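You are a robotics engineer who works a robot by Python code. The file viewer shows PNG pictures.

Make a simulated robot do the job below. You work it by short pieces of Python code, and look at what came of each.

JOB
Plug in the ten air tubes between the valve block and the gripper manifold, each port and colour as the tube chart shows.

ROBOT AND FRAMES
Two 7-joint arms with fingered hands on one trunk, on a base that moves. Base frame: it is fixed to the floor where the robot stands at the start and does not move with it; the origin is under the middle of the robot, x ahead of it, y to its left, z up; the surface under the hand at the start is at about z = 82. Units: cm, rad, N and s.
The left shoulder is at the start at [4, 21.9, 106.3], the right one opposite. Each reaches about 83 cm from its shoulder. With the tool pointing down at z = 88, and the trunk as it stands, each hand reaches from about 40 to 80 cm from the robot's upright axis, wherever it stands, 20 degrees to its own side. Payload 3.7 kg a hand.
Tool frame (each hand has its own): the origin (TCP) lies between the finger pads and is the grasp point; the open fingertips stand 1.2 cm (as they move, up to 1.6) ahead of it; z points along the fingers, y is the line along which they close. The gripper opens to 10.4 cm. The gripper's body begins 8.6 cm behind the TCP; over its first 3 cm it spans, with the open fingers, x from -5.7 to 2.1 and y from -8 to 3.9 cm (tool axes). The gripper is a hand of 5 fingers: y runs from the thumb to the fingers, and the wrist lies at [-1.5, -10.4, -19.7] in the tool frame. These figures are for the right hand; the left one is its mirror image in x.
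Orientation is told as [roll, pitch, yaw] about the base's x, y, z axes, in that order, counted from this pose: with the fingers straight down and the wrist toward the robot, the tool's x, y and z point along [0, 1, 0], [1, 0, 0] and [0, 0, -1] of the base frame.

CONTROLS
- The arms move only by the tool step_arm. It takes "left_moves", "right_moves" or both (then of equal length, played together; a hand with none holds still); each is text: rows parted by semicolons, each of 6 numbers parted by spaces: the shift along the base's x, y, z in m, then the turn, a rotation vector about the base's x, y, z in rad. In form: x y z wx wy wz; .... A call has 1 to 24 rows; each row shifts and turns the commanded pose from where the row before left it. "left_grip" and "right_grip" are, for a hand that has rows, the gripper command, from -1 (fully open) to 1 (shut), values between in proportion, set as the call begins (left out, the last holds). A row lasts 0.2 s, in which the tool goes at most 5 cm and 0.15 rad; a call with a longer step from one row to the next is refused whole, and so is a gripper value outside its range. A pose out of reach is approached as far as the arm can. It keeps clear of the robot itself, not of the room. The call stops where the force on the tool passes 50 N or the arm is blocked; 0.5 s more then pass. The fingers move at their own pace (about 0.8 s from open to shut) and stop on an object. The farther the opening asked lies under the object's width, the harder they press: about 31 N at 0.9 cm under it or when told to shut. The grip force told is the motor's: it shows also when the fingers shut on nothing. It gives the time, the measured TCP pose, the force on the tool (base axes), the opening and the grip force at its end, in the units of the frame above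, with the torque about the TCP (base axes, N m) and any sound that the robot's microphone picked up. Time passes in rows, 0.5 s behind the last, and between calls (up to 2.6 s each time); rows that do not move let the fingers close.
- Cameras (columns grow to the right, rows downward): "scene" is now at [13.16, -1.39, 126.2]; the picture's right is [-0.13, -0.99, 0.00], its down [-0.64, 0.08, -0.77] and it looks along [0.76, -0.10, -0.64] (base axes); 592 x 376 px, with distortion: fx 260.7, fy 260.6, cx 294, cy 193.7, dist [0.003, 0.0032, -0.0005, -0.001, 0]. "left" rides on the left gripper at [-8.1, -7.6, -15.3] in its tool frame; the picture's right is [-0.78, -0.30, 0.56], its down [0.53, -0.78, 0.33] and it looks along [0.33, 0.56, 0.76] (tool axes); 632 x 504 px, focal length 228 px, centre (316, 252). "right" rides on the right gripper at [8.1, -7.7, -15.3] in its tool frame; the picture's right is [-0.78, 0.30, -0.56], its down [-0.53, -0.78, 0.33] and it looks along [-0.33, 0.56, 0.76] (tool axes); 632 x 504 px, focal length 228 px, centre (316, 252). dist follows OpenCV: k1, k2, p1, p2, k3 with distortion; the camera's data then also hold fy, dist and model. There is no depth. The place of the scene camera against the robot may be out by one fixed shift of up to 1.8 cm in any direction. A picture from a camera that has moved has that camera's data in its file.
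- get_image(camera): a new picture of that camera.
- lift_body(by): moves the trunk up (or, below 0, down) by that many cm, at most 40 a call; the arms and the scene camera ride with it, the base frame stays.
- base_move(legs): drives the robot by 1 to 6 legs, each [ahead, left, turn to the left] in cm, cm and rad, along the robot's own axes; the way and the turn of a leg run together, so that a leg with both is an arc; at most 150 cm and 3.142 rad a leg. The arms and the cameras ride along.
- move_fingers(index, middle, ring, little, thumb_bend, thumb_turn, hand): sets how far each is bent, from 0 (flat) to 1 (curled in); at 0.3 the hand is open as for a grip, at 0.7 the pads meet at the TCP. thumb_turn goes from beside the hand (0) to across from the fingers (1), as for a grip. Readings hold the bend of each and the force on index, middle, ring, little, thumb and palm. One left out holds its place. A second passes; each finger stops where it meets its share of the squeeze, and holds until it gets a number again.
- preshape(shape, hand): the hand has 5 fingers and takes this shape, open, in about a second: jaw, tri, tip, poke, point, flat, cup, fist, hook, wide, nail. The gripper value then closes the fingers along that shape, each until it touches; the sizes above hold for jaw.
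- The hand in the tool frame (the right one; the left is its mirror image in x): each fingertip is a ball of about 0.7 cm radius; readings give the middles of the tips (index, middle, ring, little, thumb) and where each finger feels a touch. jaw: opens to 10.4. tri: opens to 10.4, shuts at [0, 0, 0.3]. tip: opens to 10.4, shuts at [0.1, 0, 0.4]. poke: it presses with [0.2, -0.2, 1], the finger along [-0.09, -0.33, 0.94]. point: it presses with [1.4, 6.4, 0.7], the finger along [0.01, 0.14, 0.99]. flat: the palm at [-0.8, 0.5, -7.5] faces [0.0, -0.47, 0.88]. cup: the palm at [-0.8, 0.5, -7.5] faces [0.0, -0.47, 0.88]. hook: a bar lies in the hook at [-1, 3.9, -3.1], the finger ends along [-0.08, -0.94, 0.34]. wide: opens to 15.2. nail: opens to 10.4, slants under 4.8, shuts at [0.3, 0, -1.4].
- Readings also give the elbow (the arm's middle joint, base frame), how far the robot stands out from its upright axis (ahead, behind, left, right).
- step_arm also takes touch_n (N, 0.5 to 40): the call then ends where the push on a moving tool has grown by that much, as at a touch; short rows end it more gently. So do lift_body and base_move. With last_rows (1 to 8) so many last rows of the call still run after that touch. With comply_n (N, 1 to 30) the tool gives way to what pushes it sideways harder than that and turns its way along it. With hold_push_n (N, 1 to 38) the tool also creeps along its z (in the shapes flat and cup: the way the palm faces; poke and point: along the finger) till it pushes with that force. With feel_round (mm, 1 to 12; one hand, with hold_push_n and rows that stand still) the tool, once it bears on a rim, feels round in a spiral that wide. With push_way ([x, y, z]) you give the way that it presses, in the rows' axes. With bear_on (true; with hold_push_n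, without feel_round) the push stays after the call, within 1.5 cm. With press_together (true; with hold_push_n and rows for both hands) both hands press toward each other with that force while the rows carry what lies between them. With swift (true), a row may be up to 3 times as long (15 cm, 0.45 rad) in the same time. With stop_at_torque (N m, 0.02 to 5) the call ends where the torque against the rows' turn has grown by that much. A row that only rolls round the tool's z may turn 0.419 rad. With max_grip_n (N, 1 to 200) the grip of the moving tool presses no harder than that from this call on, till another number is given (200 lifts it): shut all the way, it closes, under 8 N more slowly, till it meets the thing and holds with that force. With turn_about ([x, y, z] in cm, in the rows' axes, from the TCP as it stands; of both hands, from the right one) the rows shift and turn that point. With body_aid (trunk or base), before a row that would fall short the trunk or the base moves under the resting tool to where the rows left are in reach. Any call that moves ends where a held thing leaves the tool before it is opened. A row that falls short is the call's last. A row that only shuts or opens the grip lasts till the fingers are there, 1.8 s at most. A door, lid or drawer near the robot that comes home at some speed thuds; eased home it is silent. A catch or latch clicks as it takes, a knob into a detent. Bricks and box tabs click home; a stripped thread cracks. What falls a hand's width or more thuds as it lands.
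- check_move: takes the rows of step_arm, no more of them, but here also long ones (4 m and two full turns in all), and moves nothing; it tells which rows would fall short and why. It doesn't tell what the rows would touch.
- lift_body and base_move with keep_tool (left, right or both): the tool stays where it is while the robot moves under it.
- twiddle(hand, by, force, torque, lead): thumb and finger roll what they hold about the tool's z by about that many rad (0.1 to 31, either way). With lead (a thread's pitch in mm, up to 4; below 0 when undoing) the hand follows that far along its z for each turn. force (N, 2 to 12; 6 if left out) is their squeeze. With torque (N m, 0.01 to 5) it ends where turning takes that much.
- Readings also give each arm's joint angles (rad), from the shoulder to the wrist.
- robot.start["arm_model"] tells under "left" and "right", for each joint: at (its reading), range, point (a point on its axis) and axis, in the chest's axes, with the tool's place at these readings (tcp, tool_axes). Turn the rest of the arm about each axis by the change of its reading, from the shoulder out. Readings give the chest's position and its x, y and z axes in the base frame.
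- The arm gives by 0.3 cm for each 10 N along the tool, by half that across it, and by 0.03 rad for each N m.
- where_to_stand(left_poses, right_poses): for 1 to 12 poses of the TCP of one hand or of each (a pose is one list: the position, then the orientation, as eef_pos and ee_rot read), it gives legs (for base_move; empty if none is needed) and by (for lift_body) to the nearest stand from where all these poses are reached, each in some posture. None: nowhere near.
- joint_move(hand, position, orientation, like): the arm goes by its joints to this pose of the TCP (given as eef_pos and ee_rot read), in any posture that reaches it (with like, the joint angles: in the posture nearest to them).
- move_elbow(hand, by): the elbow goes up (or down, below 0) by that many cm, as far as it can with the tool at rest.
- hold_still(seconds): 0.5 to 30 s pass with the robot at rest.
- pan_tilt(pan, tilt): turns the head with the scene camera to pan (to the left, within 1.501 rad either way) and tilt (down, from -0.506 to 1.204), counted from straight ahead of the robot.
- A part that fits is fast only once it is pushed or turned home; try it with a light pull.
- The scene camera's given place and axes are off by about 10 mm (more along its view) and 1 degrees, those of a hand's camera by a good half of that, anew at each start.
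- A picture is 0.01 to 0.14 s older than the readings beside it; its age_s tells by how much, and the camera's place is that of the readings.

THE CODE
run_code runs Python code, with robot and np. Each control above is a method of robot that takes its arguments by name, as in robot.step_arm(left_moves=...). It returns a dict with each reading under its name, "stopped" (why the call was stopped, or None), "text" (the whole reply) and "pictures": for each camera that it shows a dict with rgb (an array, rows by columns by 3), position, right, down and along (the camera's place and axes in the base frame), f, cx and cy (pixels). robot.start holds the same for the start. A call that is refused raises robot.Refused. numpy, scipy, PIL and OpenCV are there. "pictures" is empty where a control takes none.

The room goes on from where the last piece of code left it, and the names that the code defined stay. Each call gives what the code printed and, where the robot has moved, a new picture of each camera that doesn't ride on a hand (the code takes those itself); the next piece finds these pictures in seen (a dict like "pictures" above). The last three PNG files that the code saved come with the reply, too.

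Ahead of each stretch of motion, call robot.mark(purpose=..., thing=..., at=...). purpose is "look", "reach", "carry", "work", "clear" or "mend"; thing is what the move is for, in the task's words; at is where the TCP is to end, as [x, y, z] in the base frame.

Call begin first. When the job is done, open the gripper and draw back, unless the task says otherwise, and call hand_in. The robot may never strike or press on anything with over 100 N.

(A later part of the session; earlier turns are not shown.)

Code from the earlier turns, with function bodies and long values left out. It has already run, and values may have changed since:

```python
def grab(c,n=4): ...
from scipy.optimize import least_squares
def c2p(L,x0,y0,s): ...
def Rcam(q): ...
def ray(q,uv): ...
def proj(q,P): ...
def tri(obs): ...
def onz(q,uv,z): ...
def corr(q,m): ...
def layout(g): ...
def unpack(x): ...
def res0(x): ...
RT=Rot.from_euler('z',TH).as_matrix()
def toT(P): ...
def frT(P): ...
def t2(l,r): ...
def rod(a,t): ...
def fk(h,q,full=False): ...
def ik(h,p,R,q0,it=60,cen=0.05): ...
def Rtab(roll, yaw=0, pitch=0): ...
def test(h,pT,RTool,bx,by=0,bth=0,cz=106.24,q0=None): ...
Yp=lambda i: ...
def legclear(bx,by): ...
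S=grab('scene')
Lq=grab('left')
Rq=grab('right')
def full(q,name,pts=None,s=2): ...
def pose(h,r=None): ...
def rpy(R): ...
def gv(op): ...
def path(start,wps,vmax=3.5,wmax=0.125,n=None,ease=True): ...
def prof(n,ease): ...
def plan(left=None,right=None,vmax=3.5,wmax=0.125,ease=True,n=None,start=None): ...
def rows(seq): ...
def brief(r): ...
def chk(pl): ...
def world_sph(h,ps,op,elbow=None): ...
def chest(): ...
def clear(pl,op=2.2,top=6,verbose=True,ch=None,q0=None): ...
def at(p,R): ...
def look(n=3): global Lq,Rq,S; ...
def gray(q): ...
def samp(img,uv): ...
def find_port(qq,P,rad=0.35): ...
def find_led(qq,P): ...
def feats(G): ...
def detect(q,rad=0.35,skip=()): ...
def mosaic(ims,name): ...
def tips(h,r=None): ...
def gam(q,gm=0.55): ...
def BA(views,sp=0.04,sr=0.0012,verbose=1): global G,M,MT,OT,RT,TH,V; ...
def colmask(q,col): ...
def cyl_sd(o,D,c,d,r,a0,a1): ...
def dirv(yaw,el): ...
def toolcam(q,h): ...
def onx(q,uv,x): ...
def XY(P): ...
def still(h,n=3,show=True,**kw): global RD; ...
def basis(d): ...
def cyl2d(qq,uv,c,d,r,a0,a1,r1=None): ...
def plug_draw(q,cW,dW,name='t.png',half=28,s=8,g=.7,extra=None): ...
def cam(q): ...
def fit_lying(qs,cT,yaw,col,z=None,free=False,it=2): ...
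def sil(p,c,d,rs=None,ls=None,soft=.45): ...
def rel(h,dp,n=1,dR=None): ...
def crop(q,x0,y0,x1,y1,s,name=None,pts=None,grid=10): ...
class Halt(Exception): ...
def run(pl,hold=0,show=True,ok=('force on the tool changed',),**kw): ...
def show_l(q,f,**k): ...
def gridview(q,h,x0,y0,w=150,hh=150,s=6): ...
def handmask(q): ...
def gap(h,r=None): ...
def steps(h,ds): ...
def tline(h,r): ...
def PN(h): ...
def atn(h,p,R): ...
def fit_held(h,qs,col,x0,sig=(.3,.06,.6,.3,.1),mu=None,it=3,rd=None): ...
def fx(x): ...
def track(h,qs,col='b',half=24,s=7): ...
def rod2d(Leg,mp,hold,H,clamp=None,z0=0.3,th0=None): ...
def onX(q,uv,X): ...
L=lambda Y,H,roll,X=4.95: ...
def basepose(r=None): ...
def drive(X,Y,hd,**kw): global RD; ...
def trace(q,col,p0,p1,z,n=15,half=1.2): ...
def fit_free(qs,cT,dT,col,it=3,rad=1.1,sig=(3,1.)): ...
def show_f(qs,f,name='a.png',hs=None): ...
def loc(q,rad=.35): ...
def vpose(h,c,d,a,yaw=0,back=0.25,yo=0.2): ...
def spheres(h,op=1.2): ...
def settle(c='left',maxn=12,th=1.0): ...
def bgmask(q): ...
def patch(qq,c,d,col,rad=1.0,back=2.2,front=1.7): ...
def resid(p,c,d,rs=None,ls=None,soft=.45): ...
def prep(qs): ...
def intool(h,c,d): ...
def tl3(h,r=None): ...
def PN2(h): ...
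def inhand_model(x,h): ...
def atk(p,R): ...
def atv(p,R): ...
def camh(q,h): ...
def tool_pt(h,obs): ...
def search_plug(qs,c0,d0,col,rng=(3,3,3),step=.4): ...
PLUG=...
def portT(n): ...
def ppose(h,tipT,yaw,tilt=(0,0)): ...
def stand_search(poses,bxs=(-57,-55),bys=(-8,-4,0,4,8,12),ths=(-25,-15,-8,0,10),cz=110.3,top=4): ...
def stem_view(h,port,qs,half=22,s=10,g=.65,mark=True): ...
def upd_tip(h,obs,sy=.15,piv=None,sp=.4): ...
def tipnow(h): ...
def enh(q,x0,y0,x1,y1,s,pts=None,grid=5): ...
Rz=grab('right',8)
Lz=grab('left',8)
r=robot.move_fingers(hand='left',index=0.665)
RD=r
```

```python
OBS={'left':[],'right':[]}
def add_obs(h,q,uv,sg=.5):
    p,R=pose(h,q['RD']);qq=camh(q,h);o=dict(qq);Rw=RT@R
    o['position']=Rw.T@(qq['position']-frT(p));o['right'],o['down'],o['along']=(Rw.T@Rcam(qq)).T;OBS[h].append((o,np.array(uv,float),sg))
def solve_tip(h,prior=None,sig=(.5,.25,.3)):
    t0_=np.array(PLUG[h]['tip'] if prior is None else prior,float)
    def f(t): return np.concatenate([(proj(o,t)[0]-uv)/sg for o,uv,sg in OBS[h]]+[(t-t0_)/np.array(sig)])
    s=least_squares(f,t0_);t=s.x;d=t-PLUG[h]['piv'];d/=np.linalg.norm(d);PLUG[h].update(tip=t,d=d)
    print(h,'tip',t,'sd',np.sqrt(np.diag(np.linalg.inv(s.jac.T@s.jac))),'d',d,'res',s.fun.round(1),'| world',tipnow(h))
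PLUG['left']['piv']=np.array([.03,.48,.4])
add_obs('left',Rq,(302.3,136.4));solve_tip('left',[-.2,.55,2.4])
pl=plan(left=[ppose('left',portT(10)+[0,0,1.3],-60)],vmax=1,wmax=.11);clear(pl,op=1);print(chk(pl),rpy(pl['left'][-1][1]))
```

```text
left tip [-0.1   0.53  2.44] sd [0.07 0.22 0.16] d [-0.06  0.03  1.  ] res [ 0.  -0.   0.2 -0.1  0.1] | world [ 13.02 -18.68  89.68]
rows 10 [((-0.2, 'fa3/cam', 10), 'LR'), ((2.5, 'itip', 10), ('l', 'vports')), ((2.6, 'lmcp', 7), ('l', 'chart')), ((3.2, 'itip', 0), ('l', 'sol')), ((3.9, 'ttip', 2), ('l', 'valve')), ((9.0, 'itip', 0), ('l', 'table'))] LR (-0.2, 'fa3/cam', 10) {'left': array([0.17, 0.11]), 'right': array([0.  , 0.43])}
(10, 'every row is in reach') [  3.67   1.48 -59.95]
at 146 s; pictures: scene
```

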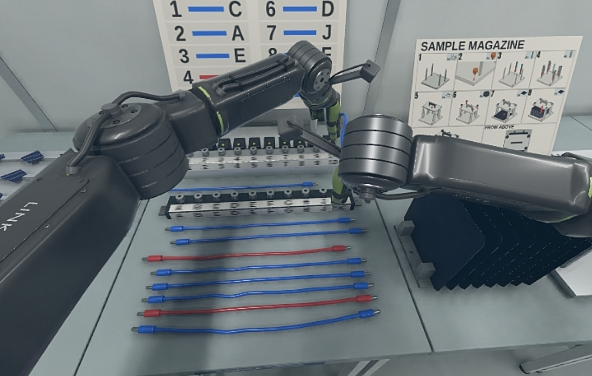

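```python
look(3)
print(brief(RD))
full(S,'a.png',s=2)
full(Lq,'b.png',s=2)
full(Rq,'c.png',s=2)
print(OBS)
```

```text
t=145.7 stopped=None
  l p[ 12.69 -17.93  92.04] rpy[-12.8   0.3 -15. ] F[ 0.4  0.2 -0.2] T[-0.02  0.    0.  ] op0.01 gf13.6 ff[11.6, 12.0, 0.0, 0.1, 4.2, 0.1] elb[-16.  12. 110.]
  r p[ -9.37 -14.92  92.9 ] rpy[  9.4   0.1 -30.1] F[ 0.2 -0.3 -0.8] T[-0.04  0.02 -0.01] op0.20 gf7.8 ff[3.5, 7.4, 0.1, 0.0, 6.6, 0.0] elb[-28. -42. 108.]
  {'left_mean force': [0.05, 0.21, 0.16], 'left_touch': [[-0.53, 0.35, 0.37], [0.54, 0.78, 0.74], None, None, [-0.02, -0.13, 0.23]], 'right_mean force': [-0.26, -0.28, -0.18], 'right_touch': [[0.69, 0.22, 0.46], [-0.4, 0.41, 0.58], None, None, [0.08, -0.42, 0.29]]}
{'left': [({'position': array([  0.34, -28.46, -17.28]), 'right': array([-0.98,  0.06, -0.21]), 'down': array([-0.16, -0.87,  0.47]), 'along': array([-0.15,  0.49,  0.86]), 'f': 228.3, 'cx': 316.0, 'cy': 252.0, 'age_s': 0.046, 'rgb': array([[[ 90,  99, 100],
        [ 90,  99, 100],
        [ 89,  98, 100],
        ...,
        [164, 170, 166],
        [164, 170, 166],
        [164, 170, 166]],

       [[ 91, 100, 101],
        [ 90,  99, 101],
        [ 89,  98, 100],
        ...,
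        [164, 169, 166],
        [164, 170, 167],
        [165, 170, 167]],

       [[ 90,  98, 100],
        [ 89,  98, 100],
        [ 87,  95,  98],
        ...,
        [164, 169, 166],
        [164, 168, 165],
        [164, 167, 166]],

       ...,

       [[ 45,  96, 183],
        [ 47,  98, 185],
        [ 49, 100, 187],
        ...,
        [ 62,  73,  80],
        [ 62,  73,  81],
        [ 62,  73,  81]],

       [[ 52, 103, 190],
        [ 56, 106, 193],
        [ 62, 109, 196],
        ...,
        [ 62,  73,  80],
        [ 62,  73,  80],
        [ 62,  73,  81]],

       [[ 69, 116, 204],
        [ 77, 123, 210],
        [ 85, 128, 214],
        ...,
        [ 62,  73,  80],
        [ 62,  73,  80],
        [ 63,  74,  82]]], shape=(504, 632, 3), dtype=uint8), 'cam': 'right', 'rd': {'stopped': None, 'taken': ''}, 'RD': {'stopped': None, 'text': 'time_s: 145.7\nleft_eef_pos: [83.94, -9.08, 92.04]\nleft_ee_rot: [-0.223, 0.005, -0.123]\nleft_contact_force: [0.4, 0.3, -0.2]\nleft_mean force: [0.05, 0.21, 0.16]\nleft_torque: [-0.02, 0.0, 0.0]\nleft_opening: 0.01\nleft_grip_force: 13.6\nleft_shape: fingers\nleft_bend: [0.71, 0.66, 1.0, 1.0, 0.7, 1.0]\nleft_finger forces: [11.6, 12.0, 0.0, 0.1, 4.2, 0.1]\nleft_fingertips: [[-0.83, 0.09, 0.26], [0.88, 1.04, 0.52], [2.5, -0.36, -6.52], [3.67, -0.59, -7.1], [0.09, -0.72, 0.13]]\nleft_touch: [[-0.53, 0.35, 0.37], [0.54, 0.78, 0.74], -, -, [-0.02, -0.13, 0.23]]\nleft_joint angles: [1.538, 0.035, -1.464, 0.759, 1.218, -0.986, 0.773]\nleft_elbow: [51.23, 16.57, 109.93]\nright_eef_pos: [61.68, -9.14, 92.9]\nright_ee_rot: [0.164, 0.002, -0.386]\nright_contact_force: [0.2, -0.3, -0.8]\nright_mean force: [-0.26, -0.28, -0.18]\nright_torque: [-0.04, 0.01, -0.01]\nright_opening: 0.2\nright_grip_force: 7.8\nright_shape: tri\nright_bend: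 [0.71, 0.7, 1.0, 1.0, 0.67, 1.0]\nright_finger forces: [3.5, 7.4, 0.1, 0.0, 6.6, 0.0]\nright_fingertips: [[0.82, 0.24, 0.25], [-0.81, 0.67, 0.41], [-2.53, -0.56, -6.48], [-3.68, -0.44, -7.06], [0.15, -0.86, 0.21]]\nright_touch: [[0.69, 0.22, 0.46], [-0.4, 0.41, 0.58], -, -, [0.08, -0.42, 0.29]]\nright_joint angles: [1.461, 0.45, -1.403, 2.033, -2.281, 1.775, -1.285]\nright_elbow: [46.98, -38.42, 107.97]\ntrunk travel left (down, up): [-34.6, 12.6]\nrobot x, y, heading: [15.33, -3.39, -0.036]\nstands out: [74.4, 37.5, 28.0, 40.3]\nchest position: [15.27, -3.41, 110.74]\nchest axes: [[0.9995, -0.0319, -0.003], [0.0319, 0.9995, 0.0005], [0.003, -0.0006, 1.0]]\nhead pan, tilt: [0.098, 0.798]', 'time_s': 145.7, 'left_eef_pos': [83.94, -9.08, 92.04], 'left_ee_rot': [-0.223, 0.005, -0.123], 'left_contact_force': [0.4, 0.3, -0.2], 'left_mean force': [0.05, 0.21, 0.16], 'left_torque': [-0.02, 0.0, 0.0], 'left_opening': 0.01, 'left_grip_force': 13.6, 'left_shape': 'fingers', 'left_bend': [0.71, 0.66, 1.0, 1.0, 0.7, 1.0], 'left_finger forces': [11.6, 12.0, 0.0, 0.1, 4.2, 0.1], 'left_fingertips': [[-0.83, 0.09, 0.26], [0.88, 1.04, 0.52], [2.5, -0.36, -6.52], [3.67, -0.59, -7.1], [0.09, -0.72, 0.13]], 'left_touch': [[-0.53, 0.35, 0.37], [0.54, 0.78, 0.74], None, None, [-0.02, -0.13, 0.23]], 'left_joint angles': [1.538, 0.035, -1.464, 0.759, 1.218, -0.986, 0.773], 'left_elbow': [51.23, 16.57, 109.93], 'right_eef_pos': [61.68, -9.14, 92.9], 'right_ee_rot': [0.164, 0.002, -0.386], 'right_contact_force': [0.2, -0.3, -0.8], 'right_mean force': [-0.26, -0.28, -0.18], 'right_torque': [-0.04, 0.01, -0.01], 'right_opening': 0.2, 'right_grip_force': 7.8, 'right_shape': 'tri', 'right_bend': [0.71, 0.7, 1.0, 1.0, 0.67, 1.0], 'right_finger forces': [3.5, 7.4, 0.1, 0.0, 6.6, 0.0], 'right_fingertips':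 [[0.82, 0.24, 0.25], [-0.81, 0.67, 0.41], [-2.53, -0.56, -6.48], [-3.68, -0.44, -7.06], [0.15, -0.86, 0.21]], 'right_touch': [[0.69, 0.22, 0.46], [-0.4, 0.41, 0.58], None, None, [0.08, -0.42, 0.29]], 'right_joint angles': [1.461, 0.45, -1.403, 2.033, -2.281, 1.775, -1.285], 'right_elbow': [46.98, -38.42, 107.97], 'trunk travel left (down, up)': [-34.6, 12.6], 'robot x, y, heading': [15.33, -3.39, -0.036], 'stands out': [74.4, 37.5, 28.0, 40.3], 'chest position': [15.27, -3.41, 110.74], 'chest axes': [[0.9995, -0.0319, -0.003], [0.0319, 0.9995, 0.0005], [0.003, -0.0006, 1.0]], 'head pan, tilt': [0.098, 0.798], 'pictures': {}}, 'obs': {3: array([52.08, 80.87]), 4: array([108.34,  95.26]), 5: array([156.47, 107.6 ]), 6: array([197.92, 118.28]), 7: array([234.21, 127.59]), 8: array([266. , 135.7]), 9: array([294.26, 143.07]), 13: array([ 23.92, 215.02]), 14: array([ 91.  , 219.43]), 15: array([146.98, 223.17]), 16: array([194.42, 226.25]), 17: array([235.03, 228.92]), 18: array([270.25, 231.16]), 19: array([301.14, 233.29]), 23: array([63.91, 69.76]), 24: array([115.26,  83.98]), 25: array([159.7 ,  96.28]), 26: array([198.59, 107.08]), 27: array([232.65, 116.5 ]), 28: array([262.91, 124.87]), 29: array([289.8 , 132.38])}, 'e': array([-0.03,  0.01,  0.  ,  0.  ,  0.  , -0.  ]), 'mb': array([[0.  , 0.  , 0.  , ..., 0.  , 0.  , 0.  ],
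       [0.  , 0.  , 0.  , ..., 0.  , 0.  , 0.  ],
       [0.  , 0.  , 0.  , ..., 0.  , 0.  , 0.  ],
       ...,
       [1.  , 1.  , 1.  , ..., 0.  , 0.01, 0.01],
       [1.  , 1.  , 1.  , ..., 0.  , 0.  , 0.01],
       [1.  , 1.  , 1.  , ..., 0.  , 0.  , 0.01]], shape=(504, 632), dtype=float32), 'mr': array([[0.  , 0.  , 0.  , ..., 0.  , 0.  , 0.  ],
       [0.  , 0.  , 0.  , ..., 0.  , 0.  , 0.  ],
       [0.  , 0.  , 0.  , ..., 0.  , 0.01, 0.02],
       ...,
       [0.  , 0.  , 0.  , ..., 0.  , 0.  , 0.  ],
       [0.  , 0.  , 0.  , ..., 0.  , 0.  , 0.  ],
       [0.  , 0.  , 0.  , ..., 0.  , 0.  , 0.  ]], shape=(504, 632), dtype=float32), 'hm2': array([[False, False, False, ..., False, False, False],
       [False, False, False, ..., False, False, False],
       [False, False, False, ..., False, False, False],
       ...,
       [False, False, False, ...,  True,  True,  True],
       [False, False, False, ...,  True,  True,  True],
       [False, False, False, ...,  True,  True,  True]], shape=(504, 632)), 'gray': array([[ 96.33,  96.33,  95.67, ..., 166.67, 166.67, 166.67],
       [ 97.33,  96.67,  95.67, ..., 166.33, 167.  , 167.33],
       [ 96.  ,  95.67,  93.33, ..., 166.33, 165.67, 165.67],
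       ...,
       [108.  , 110.  , 112.  , ...,  71.67,  72.  ,  72.  ],
       [115.  , 118.33, 122.33, ...,  71.67,  71.67,  72.  ],
       [129.67, 136.67, 142.33, ...,  71.67,  71.67,  73.  ]], shape=(504, 632), dtype=float32), 'bg': array([[False, False, False, ..., False, False, False],
       [False, False, False, ..., False, False, False],
       [False, False, False, ..., False, False, False],
       ...,
       [ True,  True,  True, ..., False, False, False],
       [ True,  True,  True, ..., False, False, False],
       [ True,  True,  True, ..., False, False, False]], shape=(504, 632))}, array([302.3, 136.4]), 0.5)], 'right': []}
at 146 s; pictures: a.png, b.png, c.png
```

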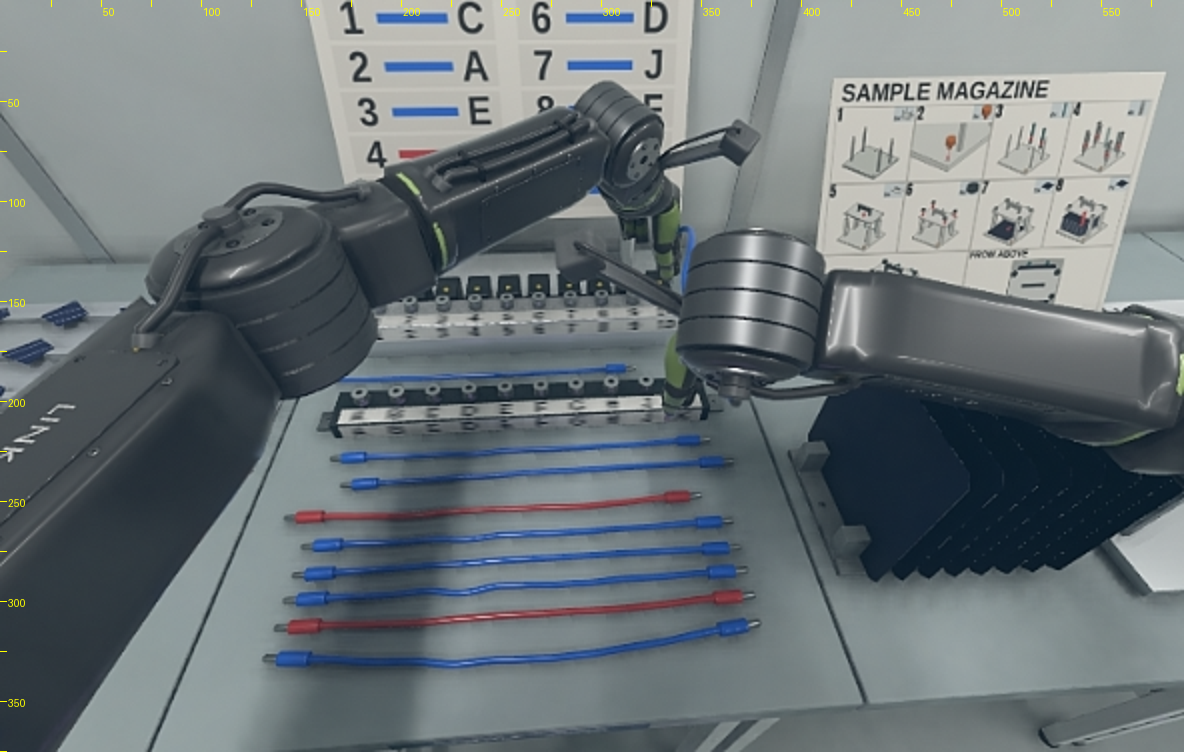

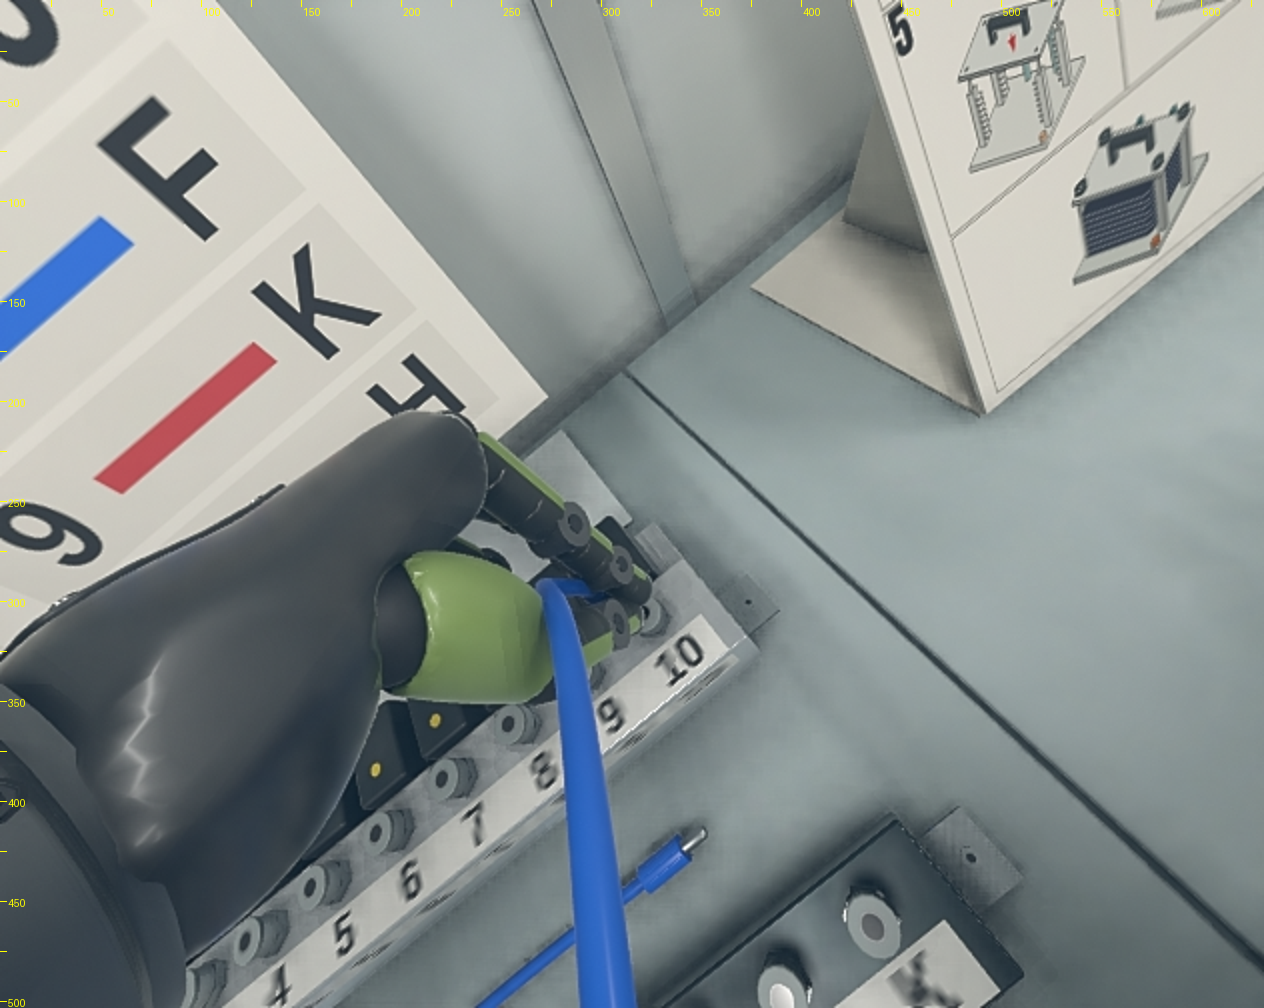

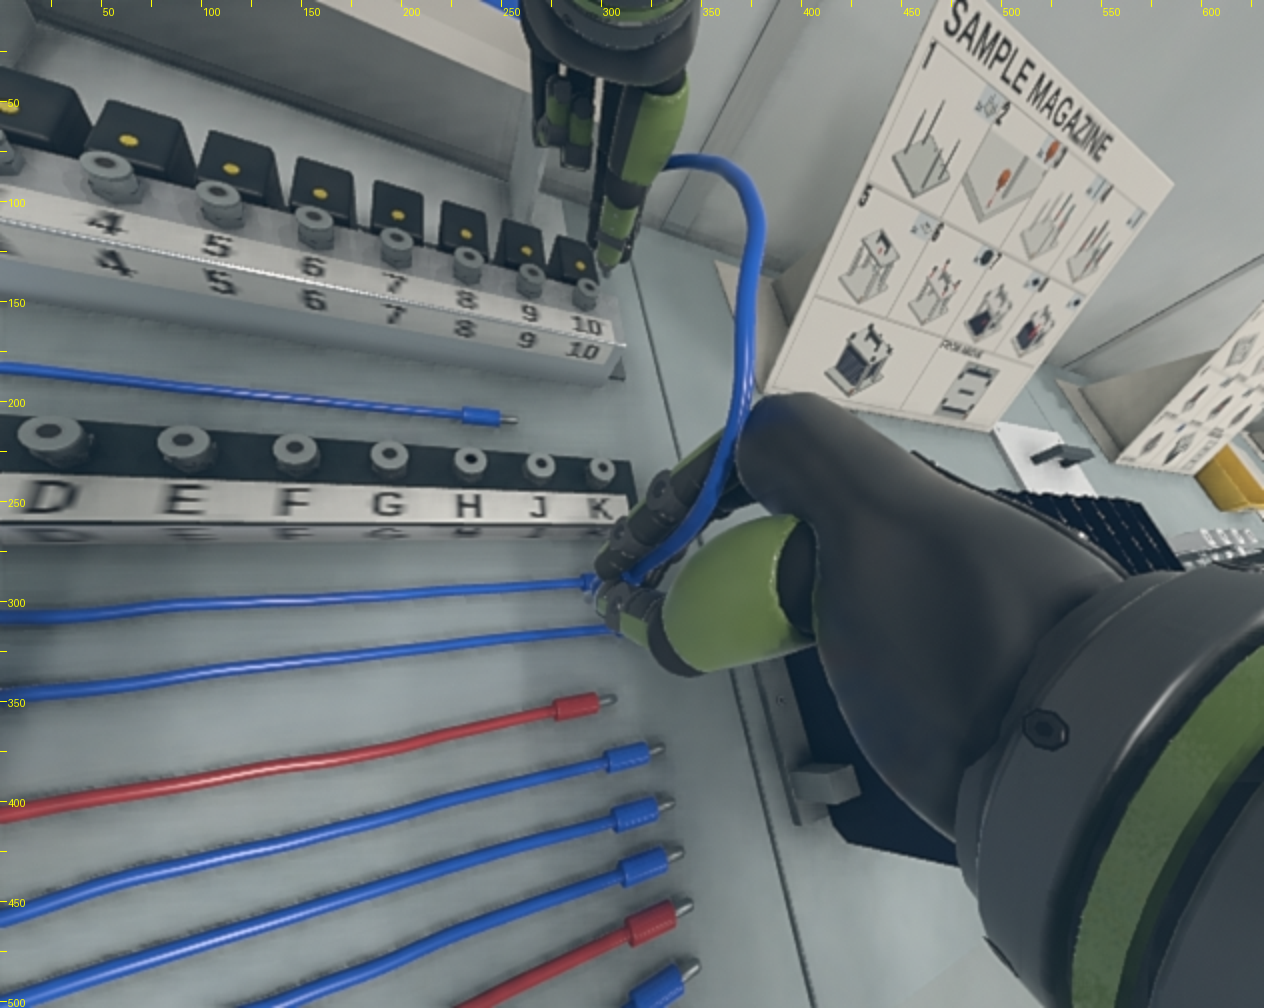

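```python
P10=portT(10); print(P10, tipnow('left'))
for yaw in (-35,-42,-48):
    pL=ppose('left',P10+[0,0,0.9],yaw)
    pl=plan(left=[pL])
    print(yaw, pL[0], rpy(pL[1]))
    clear(pl,top=3); chk(pl)
```

```text
[ 13.01 -17.99  88.36] [ 13.02 -18.68  89.68]
-35 [ 12.6  -17.77  91.71] [  3.67   1.48 -34.95]
rows 5 [((1.2, 'fa2/cam', 5), 'LR'), ((2.1, 'itip', 5), ('l', 'vports')), ((2.8, 'itip', 5), ('l', 'sol'))] LR (1.2, 'fa2/cam', 5) {'left': array([0.  , 0.31]), 'right': array([0.  , 0.43])}
-42 [ 12.63 -17.72  91.71] [  3.67   1.48 -41.95]
rows 6 [((1.8, 'fa2/cam', 6), 'LR'), ((2.1, 'itip', 6), ('l', 'vports')), ((2.8, 'itip', 6), ('l', 'sol'))] LR (1.8, 'fa2/cam', 6) {'left': array([0.  , 0.31]), 'right': array([0.  , 0.43])}
-48 [ 12.66 -17.68  91.71] [  3.67   1.48 -47.95]
rows 7 [((2.0, 'fa3/cam', 7), 'LR'), ((2.1, 'itip', 7), ('l', 'vports')), ((2.8, 'itip', 6), ('l', 'sol'))] LR (2.0, 'fa3/cam', 7) {'left': array([0. , 0.3]), 'right': array([0.  , 0.43])}
at 146 s; pictures: scene
```

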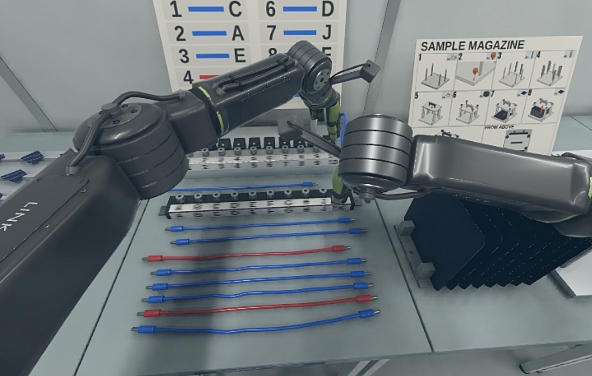

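```python
pL=ppose('left',P10+[0,0,1.0],-42)
pr,Rr=pose('right')
pl=plan(left=[pL],right=[(pr+[-0.5,-3,-1.0],Rr)])
clear(pl,top=3)
robot.mark(purpose='carry',thing='blue tube plug to valve port 10',at=list(frT(pL[0])))
run(pl,hold=1)
look(3); prep([S,Lq,Rq])
stem_view('left',10,[S,Rq,Lq],half=22,s=10)
print(tips('left'))
```

```text
rows 6 [((2.2, 'itip', 6), ('l', 'vports')), ((2.9, 'itip', 6), ('l', 'sol')), ((3.1, 'lmcp', 5), ('l', 'chart'))] LR (3.1, 'fa2/cam', 0) {'left': array([0.  , 0.31]), 'right': array([0.  , 0.43])}
t=147.4 stopped=None
  l p[ 12.68 -17.82  91.9 ] rpy[  3.6   1.4 -42. ] F[-0.3 -0.2 -0.3] T[ 0.01 -0.04  0.01] op0.01 gf13.4 ff[11.2, 11.7, 0.0, 0.0, 4.1, 0.0] elb[-17.   8. 111.]
  r p[ -9.76 -17.8   91.73] rpy[  9.6   0.  -30. ] F[ 0.2  0.2 -0.6] T[ 0.01 -0.01  0.  ] op0.20 gf8.6 ff[3.3, 7.3, 0.0, 0.0, 6.3, 0.0] elb[-29. -45. 108.]
  {'left_touch': [[-0.53, 0.25, 0.42], [0.54, 0.84, 0.68], None, None, [0.0, -0.06, 0.13]], 'right_touch': [[0.75, 0.21, 0.44], [-0.39, 0.37, 0.47], None, None, [0.12, -0.4, 0.25]], "left joints allow a turn about the tool's z of": [0.175, -0.873], "right joints allow a turn about the tool's z of": [4.712, -1.222]}
[[83.53 -9.69 91.59]
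 [83.38 -8.48 91.79]]
at 147 s; pictures: scene, a.png
```

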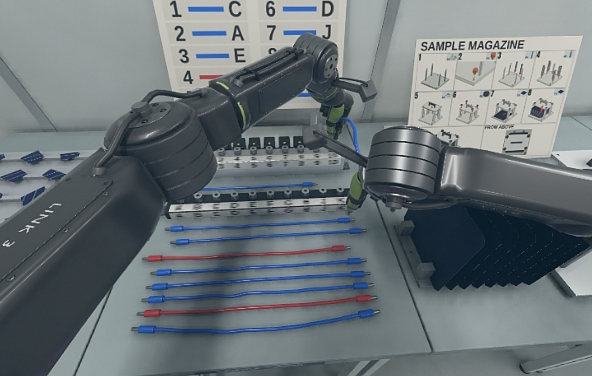

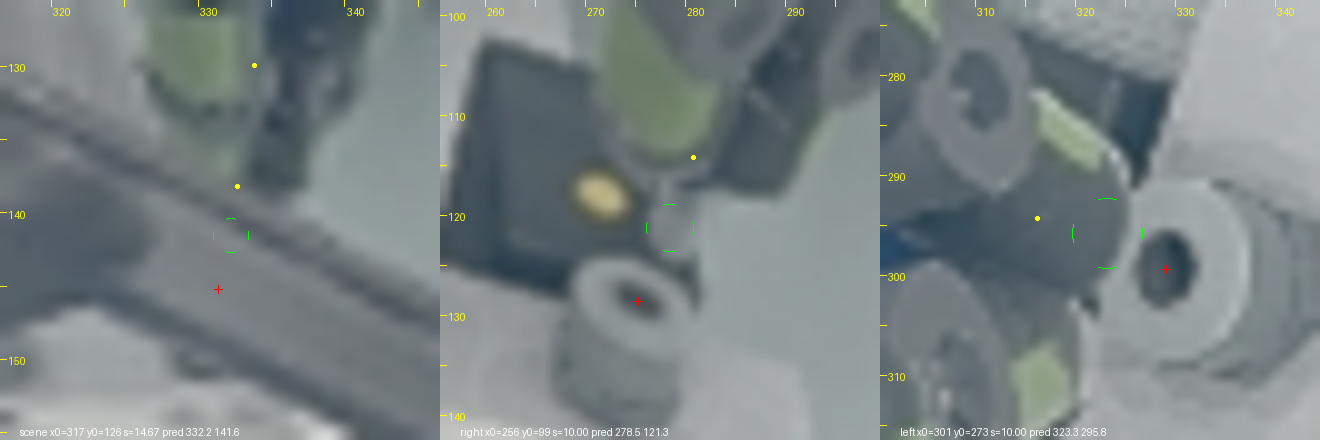

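```python
im=enh(Rq,262,104,294,136,24,grid=5)
print(type(im))
try:
    im.save('a.png')
except Exception as e:
    print(e)
full(Rq,'b.png',s=2)
```

```text
<class 'PIL.Image.Image'>
at 147 s; pictures: a.png, b.png
```

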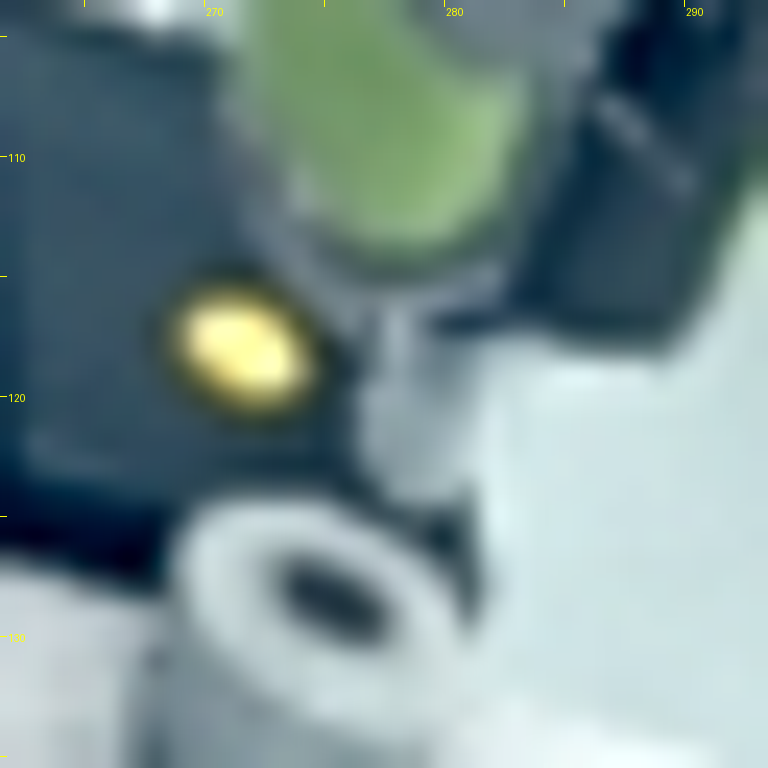

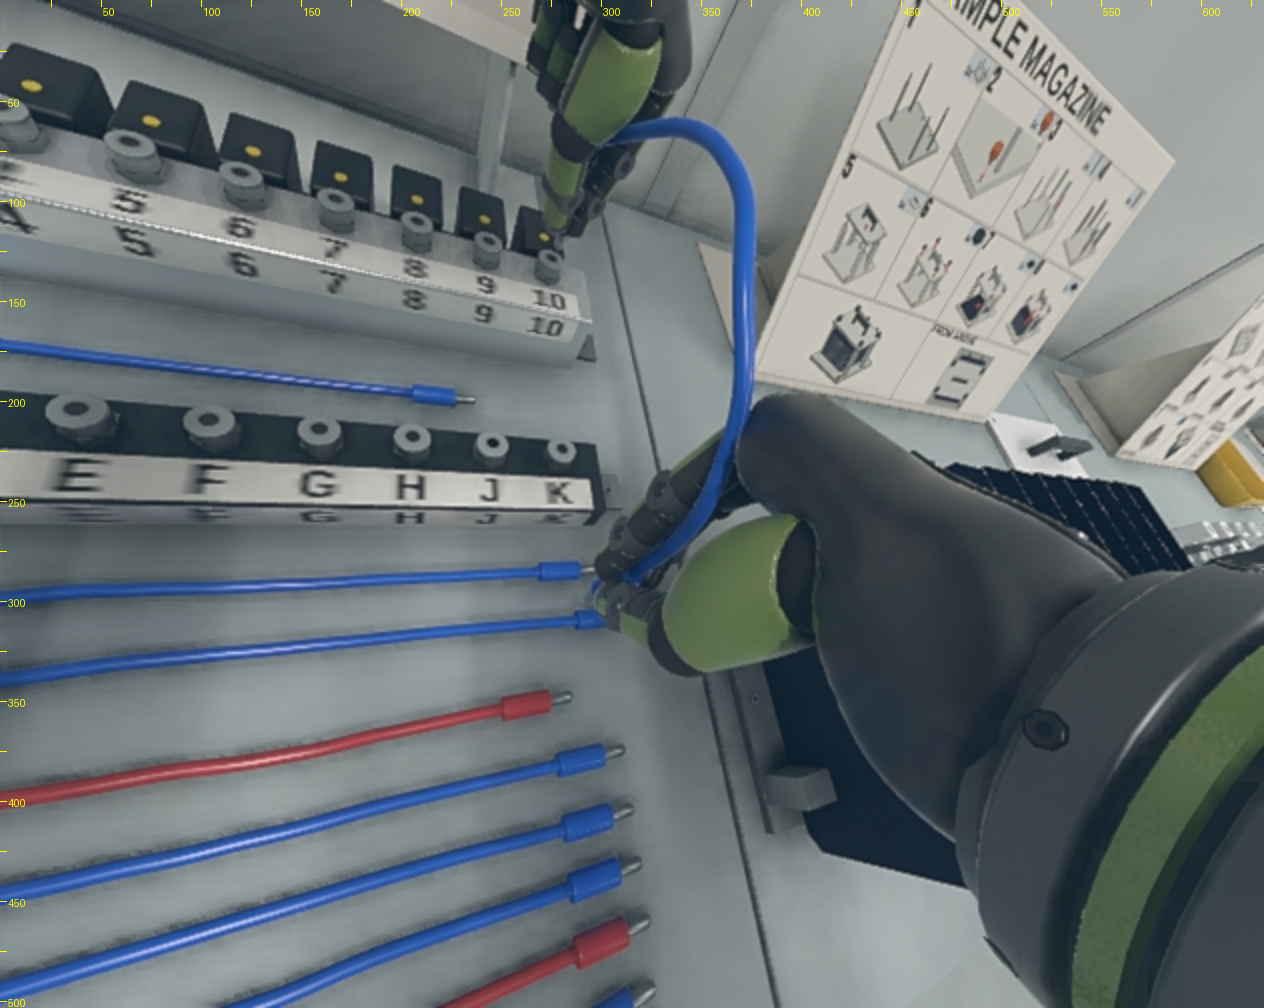

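```python
add_obs('left',Rq,(278.9,122.1),0.4)
o=solve_tip('left')
print(o); print(PLUG['left']); print(tipnow('left'), P10, tipnow('left')-P10)
print(Rq['e'])
```

```text
left tip [-0.13  0.65  2.55] sd [0.05 0.15 0.11] d [-0.07  0.08  0.99] res [ 0.3  0.5 -0.  -0.4 -0.1  0.5  0.4] | world [ 13.13 -18.19  89.34]
None
{'tip': array([-0.13,  0.65,  2.55]), 'd': array([-0.07,  0.08,  0.99]), 'piv': array([0.03, 0.48, 0.4 ])}
[ 13.13 -18.19  89.34] [ 13.01 -17.99  88.36] [ 0.12 -0.2   0.98]
[ 0.03 -0.02  0.03  0.   -0.    0.  ]
at 147 s; pictures: none, as the robot has not moved
```

```python
def ins_err(h,port):
    return tipnow(h)-portT(port)
pL=ppose('left',P10+[0,0,0.55],-42)
robot.mark(purpose='work',thing='blue tube plug into valve port 10',at=list(frT(ppose('left',P10+[0,0,-1.0],-42)[0])))
run(plan(left=[pL],n=2),hold=0)
e=ins_err('left',10); print(e)
pl=steps('left',[[-e[0],-e[1],-0.1]]+[[0,0,-0.2]]*7)
r=run(pl,touch_n=4)
print(ins_err('left',10), tl3('left'))
```

```text
t=148.9 stopped=None
  l p[ 12.59 -17.69  91.55] rpy[  4.1   4.6 -42.1] F[ 0.1 -0.1  0.8] T[ 0.   -0.05  0.01] op0.01 gf12.7 ff[11.1, 11.6, 0.0, 0.1, 4.1, 0.0] elb[-18.   6. 111.]
  r p[ -9.76 -17.82  91.72] rpy[  9.6   0.1 -30.1] F[ 0.2 -0.6 -0.4] T[ 0.01 -0.   -0.03] op0.20 gf8.1 ff[3.3, 7.3, 0.0, 0.0, 6.3, 0.1] elb[-30. -44. 108.]
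  {'left_touch': [[-0.53, 0.27, 0.39], [0.55, 0.77, 0.58], None, None, [-0.05, -0.13, 0.19]], 'right_touch': [[0.71, 0.23, 0.35], [-0.43, 0.44, 0.5], None, None, [0.16, -0.41, 0.26]], "left joints allow a turn about the tool's z of": [0.0, -0.698]}
[-0.06  0.05  0.6 ]
t=151.0 stopped=stopped in row 8 (left hand): the force on the tool changed by as much as was asked; the commanded pose now lies on the row's line, as far along as the tool got
  l p[ 12.7  -17.79  90.62] rpy[  4.    4.7 -42.1] F[-0.8 -1.1 -4.1] T[-0.03  0.02 -0.02] op0.01 gf11.4 ff[9.9, 9.8, 0.1, 0.0, 4.1, 0.0] elb[-18.   5. 111.]
  r p[ -9.74 -17.83  91.7 ] rpy[  9.5   0.1 -30.1] F[ 0.6 -0.5 -0.4] T[ 0.01 -0.   -0.04] op0.20 gf8.1 ff[3.3, 7.3, 0.0, 0.1, 6.4, 0.1] elb[-30. -44. 108.]
  {'left_touch': [[-0.56, 0.3, 0.31], [0.59, 0.8, 0.5], None, None, [0.02, -0.18, 0.22]], 'right_touch': [[0.63, 0.14, 0.36], [-0.38, 0.36, 0.53], None, None, [0.12, -0.37, 0.3]], "left joints allow a turn about the tool's z of": [0.0, -0.698], 'stopped in row 8 (left hand)': "the force on the tool changed by as much as was asked; the commanded pose now lies on the row's line, as far along as the tool got"}
[ 0.04 -0.06 -0.33] t151.0 gf 11.4 ff [9.9, 9.8, 0.1, 0.0, 4.1, 0.0] tips [[-0.83, 0.09, 0.26], [0.87, 1.14, 0.59], [0.09, -0.72, 0.13]] touch [[-0.56, 0.3, 0.31], [0.59, 0.8, 0.5], [0.02, -0.18, 0.22]]
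at 151 s; pictures: scene
```

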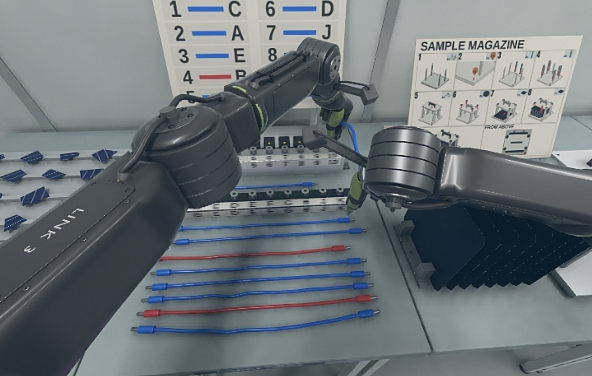

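```python
print(r['text'][:900])
print([k for k in r if 'sound' in k.lower() or 'heard' in k.lower()])
look(3); prep([S,Lq,Rq])
print(brief(RD))
stem_view('left',10,[S,Rq,Lq],half=22,s=10)
enh(Rq,258,104,298,144,20,grid=5).save('b.png')
```

```text
time_s: 151.0
left_eef_pos: [83.93, -8.94, 90.62]
left_ee_rot: [0.069, 0.082, -0.597]
left_contact_force: [-0.6, -1.2, -4.1]
left_torque: [-0.03, 0.02, -0.02]
left_opening: 0.01
left_grip_force: 11.4
left_shape: fingers
left_bend: [0.71, 0.66, 1.0, 1.0, 0.7, 1.0]
left_finger forces: [9.9, 9.8, 0.1, 0.0, 4.1, 0.0]
left_fingertips: [[-0.83, 0.09, 0.26], [0.87, 1.14, 0.59], [2.5, -0.36, -6.52], [3.67, -0.59, -7.1], [0.09, -0.72, 0.13]]
left_touch: [[-0.56, 0.3, 0.31], [0.59, 0.8, 0.5], -, -, [0.02, -0.18, 0.22]]
left_joint angles: [1.55, -0.185, -1.382, 0.328, 1.353, -1.042, -0.075]
left_elbow: [49.94, 9.43, 110.68]
right_eef_pos: [61.71, -12.07, 91.7]
right_ee_rot: [0.165, 0.001, -0.386]
right_contact_force: [0.7, -0.4, -0.4]
right_torque: [0.01, 0.0, -0.04]
right_opening: 0.2
right_grip_force: 8.1
right_shape: tri
right_bend: [0.71, 0.7, 1.0, 1.0, 0.67, 1.0]
right_finger forces: [3.3, 7.3
[]
t=151.0 stopped=stopped in row 8 (left hand): the force on the tool changed by as much as was asked; the commanded pose now lies on the row's line, as far along as the tool got
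  l p[ 12.7  -17.79  90.62] rpy[  4.    4.7 -42.1] F[-0.8 -1.1 -4.1] T[-0.03  0.02 -0.02] op0.01 gf11.4 ff[9.9, 9.8, 0.1, 0.0, 4.1, 0.0] elb[-18.   5. 111.]
  r p[ -9.74 -17.83  91.7 ] rpy[  9.5   0.1 -30.1] F[ 0.6 -0.5 -0.4] T[ 0.01 -0.   -0.04] op0.20 gf8.1 ff[3.3, 7.3, 0.0, 0.1, 6.4, 0.1] elb[-30. -44. 108.]
  {'left_touch': [[-0.56, 0.3, 0.31], [0.59, 0.8, 0.5], None, None, [0.02, -0.18, 0.22]], 'right_touch': [[0.63, 0.14, 0.36], [-0.38, 0.36, 0.53], None, None, [0.12, -0.37, 0.3]], "left joints allow a turn about the tool's z of": [0.0, -0.698], 'stopped in row 8 (left hand)': "the force on the tool changed by as much as was asked; the commanded pose now lies on the row's line, as far along as the tool got"}
at 151 s; pictures: a.png, b.png
```

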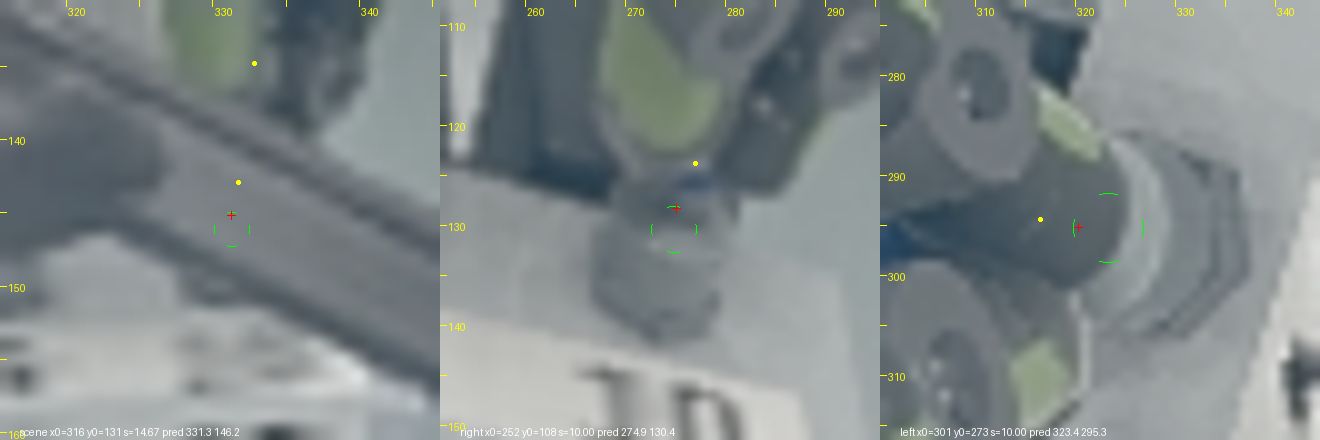

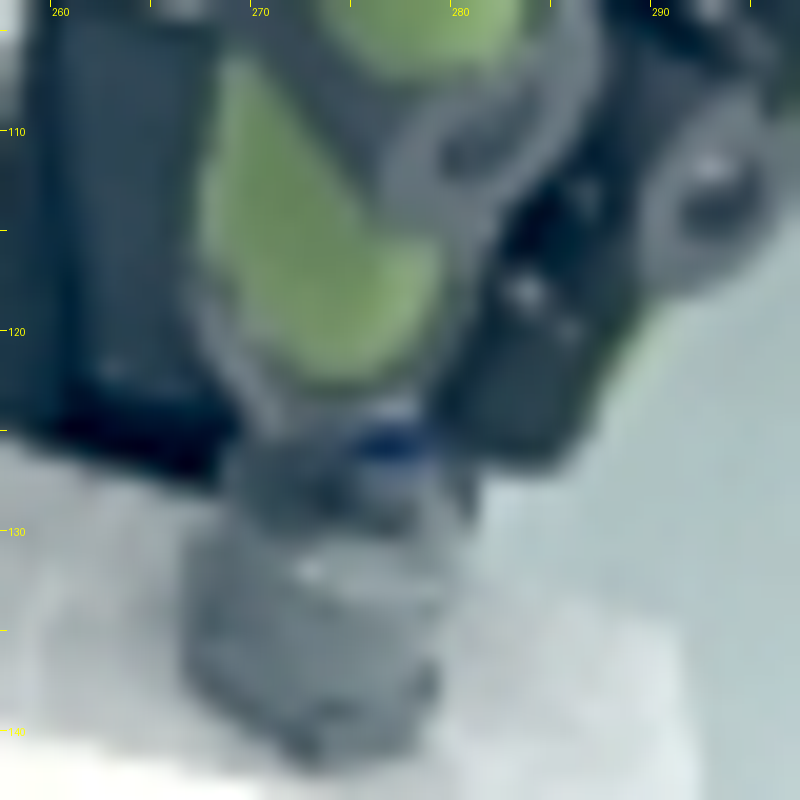

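```python
pl=steps('left',[[0,0,-0.15]]*7)
r=run(pl,touch_n=11,show=False)
def one(h,r=None):
    r=r or RD
    p,R=pose(h,r)
    ex={k:v for k,v in r.items() if any(w in k.lower() for w in ('sound','heard','click','micro'))}
    print('t%.1f'%r['time_s'],h,'p',p,'F',r[h+'_contact_force'],'mean',r.get(h+'_mean force'),'ff',r[h+'_finger forces'],'stop',(r['stopped'] or '')[:60],ex)
one('left',r); print(ins_err('left',10)); print(r['text'][-700:])
look(3); prep([S,Lq,Rq])
enh(Rq,258,104,298,144,20,grid=5).save('b.png')
```

```text
t152.7 left p [ 12.59 -17.77  90.38] F [-1.6, -1.0, 9.4] mean None ff [11.1, 11.1, 0.1, 0.1, 5.9, 0.1] stop  {}
[-0.04 -0.05 -0.57]
forces: [3.3, 7.3, 0.0, 0.1, 6.5, 0.1]
right_fingertips: [[0.82, 0.24, 0.25], [-0.81, 0.67, 0.41], [-2.53, -0.56, -6.48], [-3.68, -0.44, -7.06], [0.15, -0.86, 0.21]]
right_touch: [[0.66, 0.2, 0.43], [-0.4, 0.38, 0.53], -, -, [0.06, -0.4, 0.29]]
right_joint angles: [1.438, 0.552, -1.412, 2.082, -2.297, 1.726, -1.316]
right_elbow: [45.59, -41.18, 107.61]
left joints allow a turn about the tool's z of: [0.0, -0.698]
trunk travel left (down, up): [-34.6, 12.6]
robot x, y, heading: [15.33, -3.39, -0.036]
stands out: [74.6, 37.6, 28.1, 43.4]
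chest position: [15.04, -3.48, 110.8]
chest axes: [[0.9995, -0.0319, -0.0013], [0.0319, 0.9995, 0.001], [0.0013, -0.0011, 1.0]]
head pan, tilt: [0.098, 0.798]
at 153 s; pictures: scene, b.png
```

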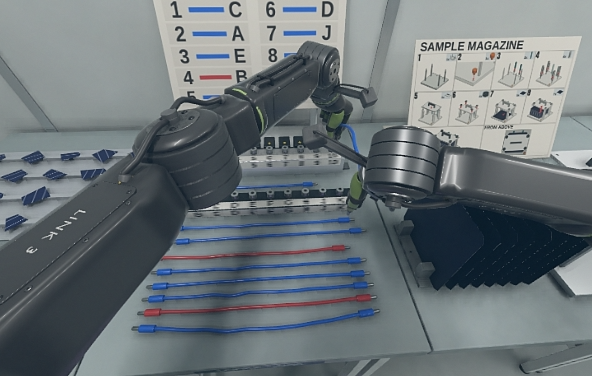

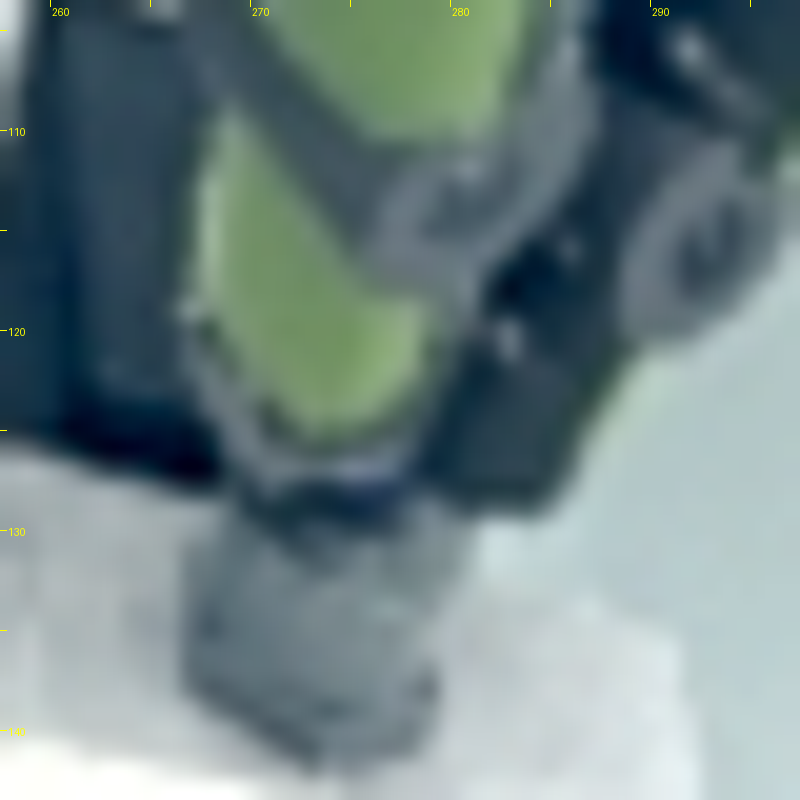

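```python
r=still('left',6,show=False,hold_push_n=17,push_way=[0,0,-1])
one('left',r); print(ins_err('left',10)); print(tl3('left'))
print([l for l in r['text'].split('\n') if not l.startswith(('left_','right_','chest','head','stands','robot','trunk','time'))])
look(3); prep([S,Lq,Rq])
enh(Rq,258,104,298,144,20,grid=5).save('b.png')
```

```text
t154.2 left p [ 12.56 -17.85  89.65] F [-0.2, -0.4, 16.1] mean [-0.69, -0.49, 12.09] ff [12.0, 13.4, 0.1, 0.0, 6.6, 0.1] stop  {'heard': 'snap'}
[-0.07 -0.13 -1.29]
t154.2 gf 16.0 ff [12.0, 13.4, 0.1, 0.0, 6.6, 0.1] tips [[-0.82, -0.15, 0.35], [0.84, 0.98, 0.55], [0.09, -0.72, 0.13]] touch [[-0.44, 0.22, 0.2], [0.57, 0.67, 0.56], [0.02, -0.25, 0.24]]
["left joints allow a turn about the tool's z of: [0.0, -0.698]", 'heard: snap']
at 154 s; pictures: scene, b.png
```

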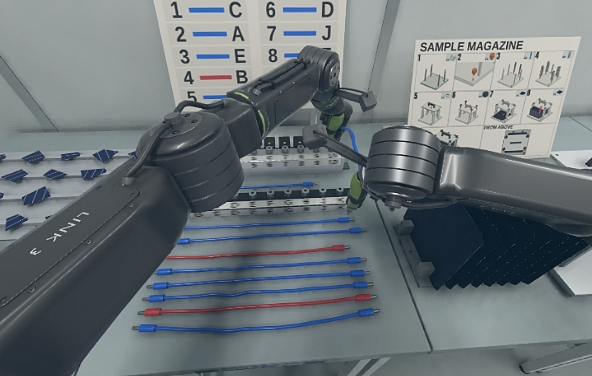

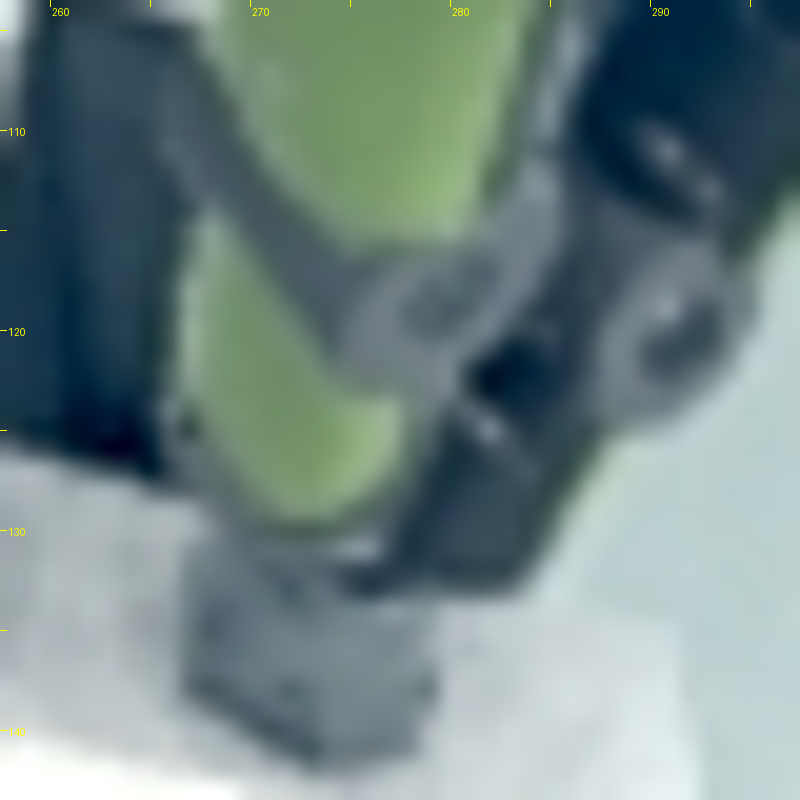

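```python
robot.mark(purpose='work',thing='light pull on the plug in valve port 10',at=list(frT(pose('left')[0]+[0,0,0.6])))
r=run(steps('left',[[0,0,0.2]]*4+[[0,0,0]]*2),show=False)
one('left',r); print(ins_err('left',10)); print(tl3('left'))
```

```text
t155.4 left p [ 12.6  -17.74  89.89] F [-1.4, -1.3, 5.1] mean [-1.67, -1.12, 4.93] ff [12.7, 11.2, 0.1, 0.0, 4.5, 0.0] stop  {}
[-0.04 -0.01 -1.06]
t155.4 gf 14.2 ff [12.7, 11.2, 0.1, 0.0, 4.5, 0.0] tips [[-0.77, -0.09, 0.33], [0.85, 1.09, 0.47], [0.09, -0.72, 0.13]] touch [[-0.4, 0.33, 0.33], [0.71, 0.79, 0.62], [0.02, -0.06, 0.18]]
at 155 s; pictures: scene
```

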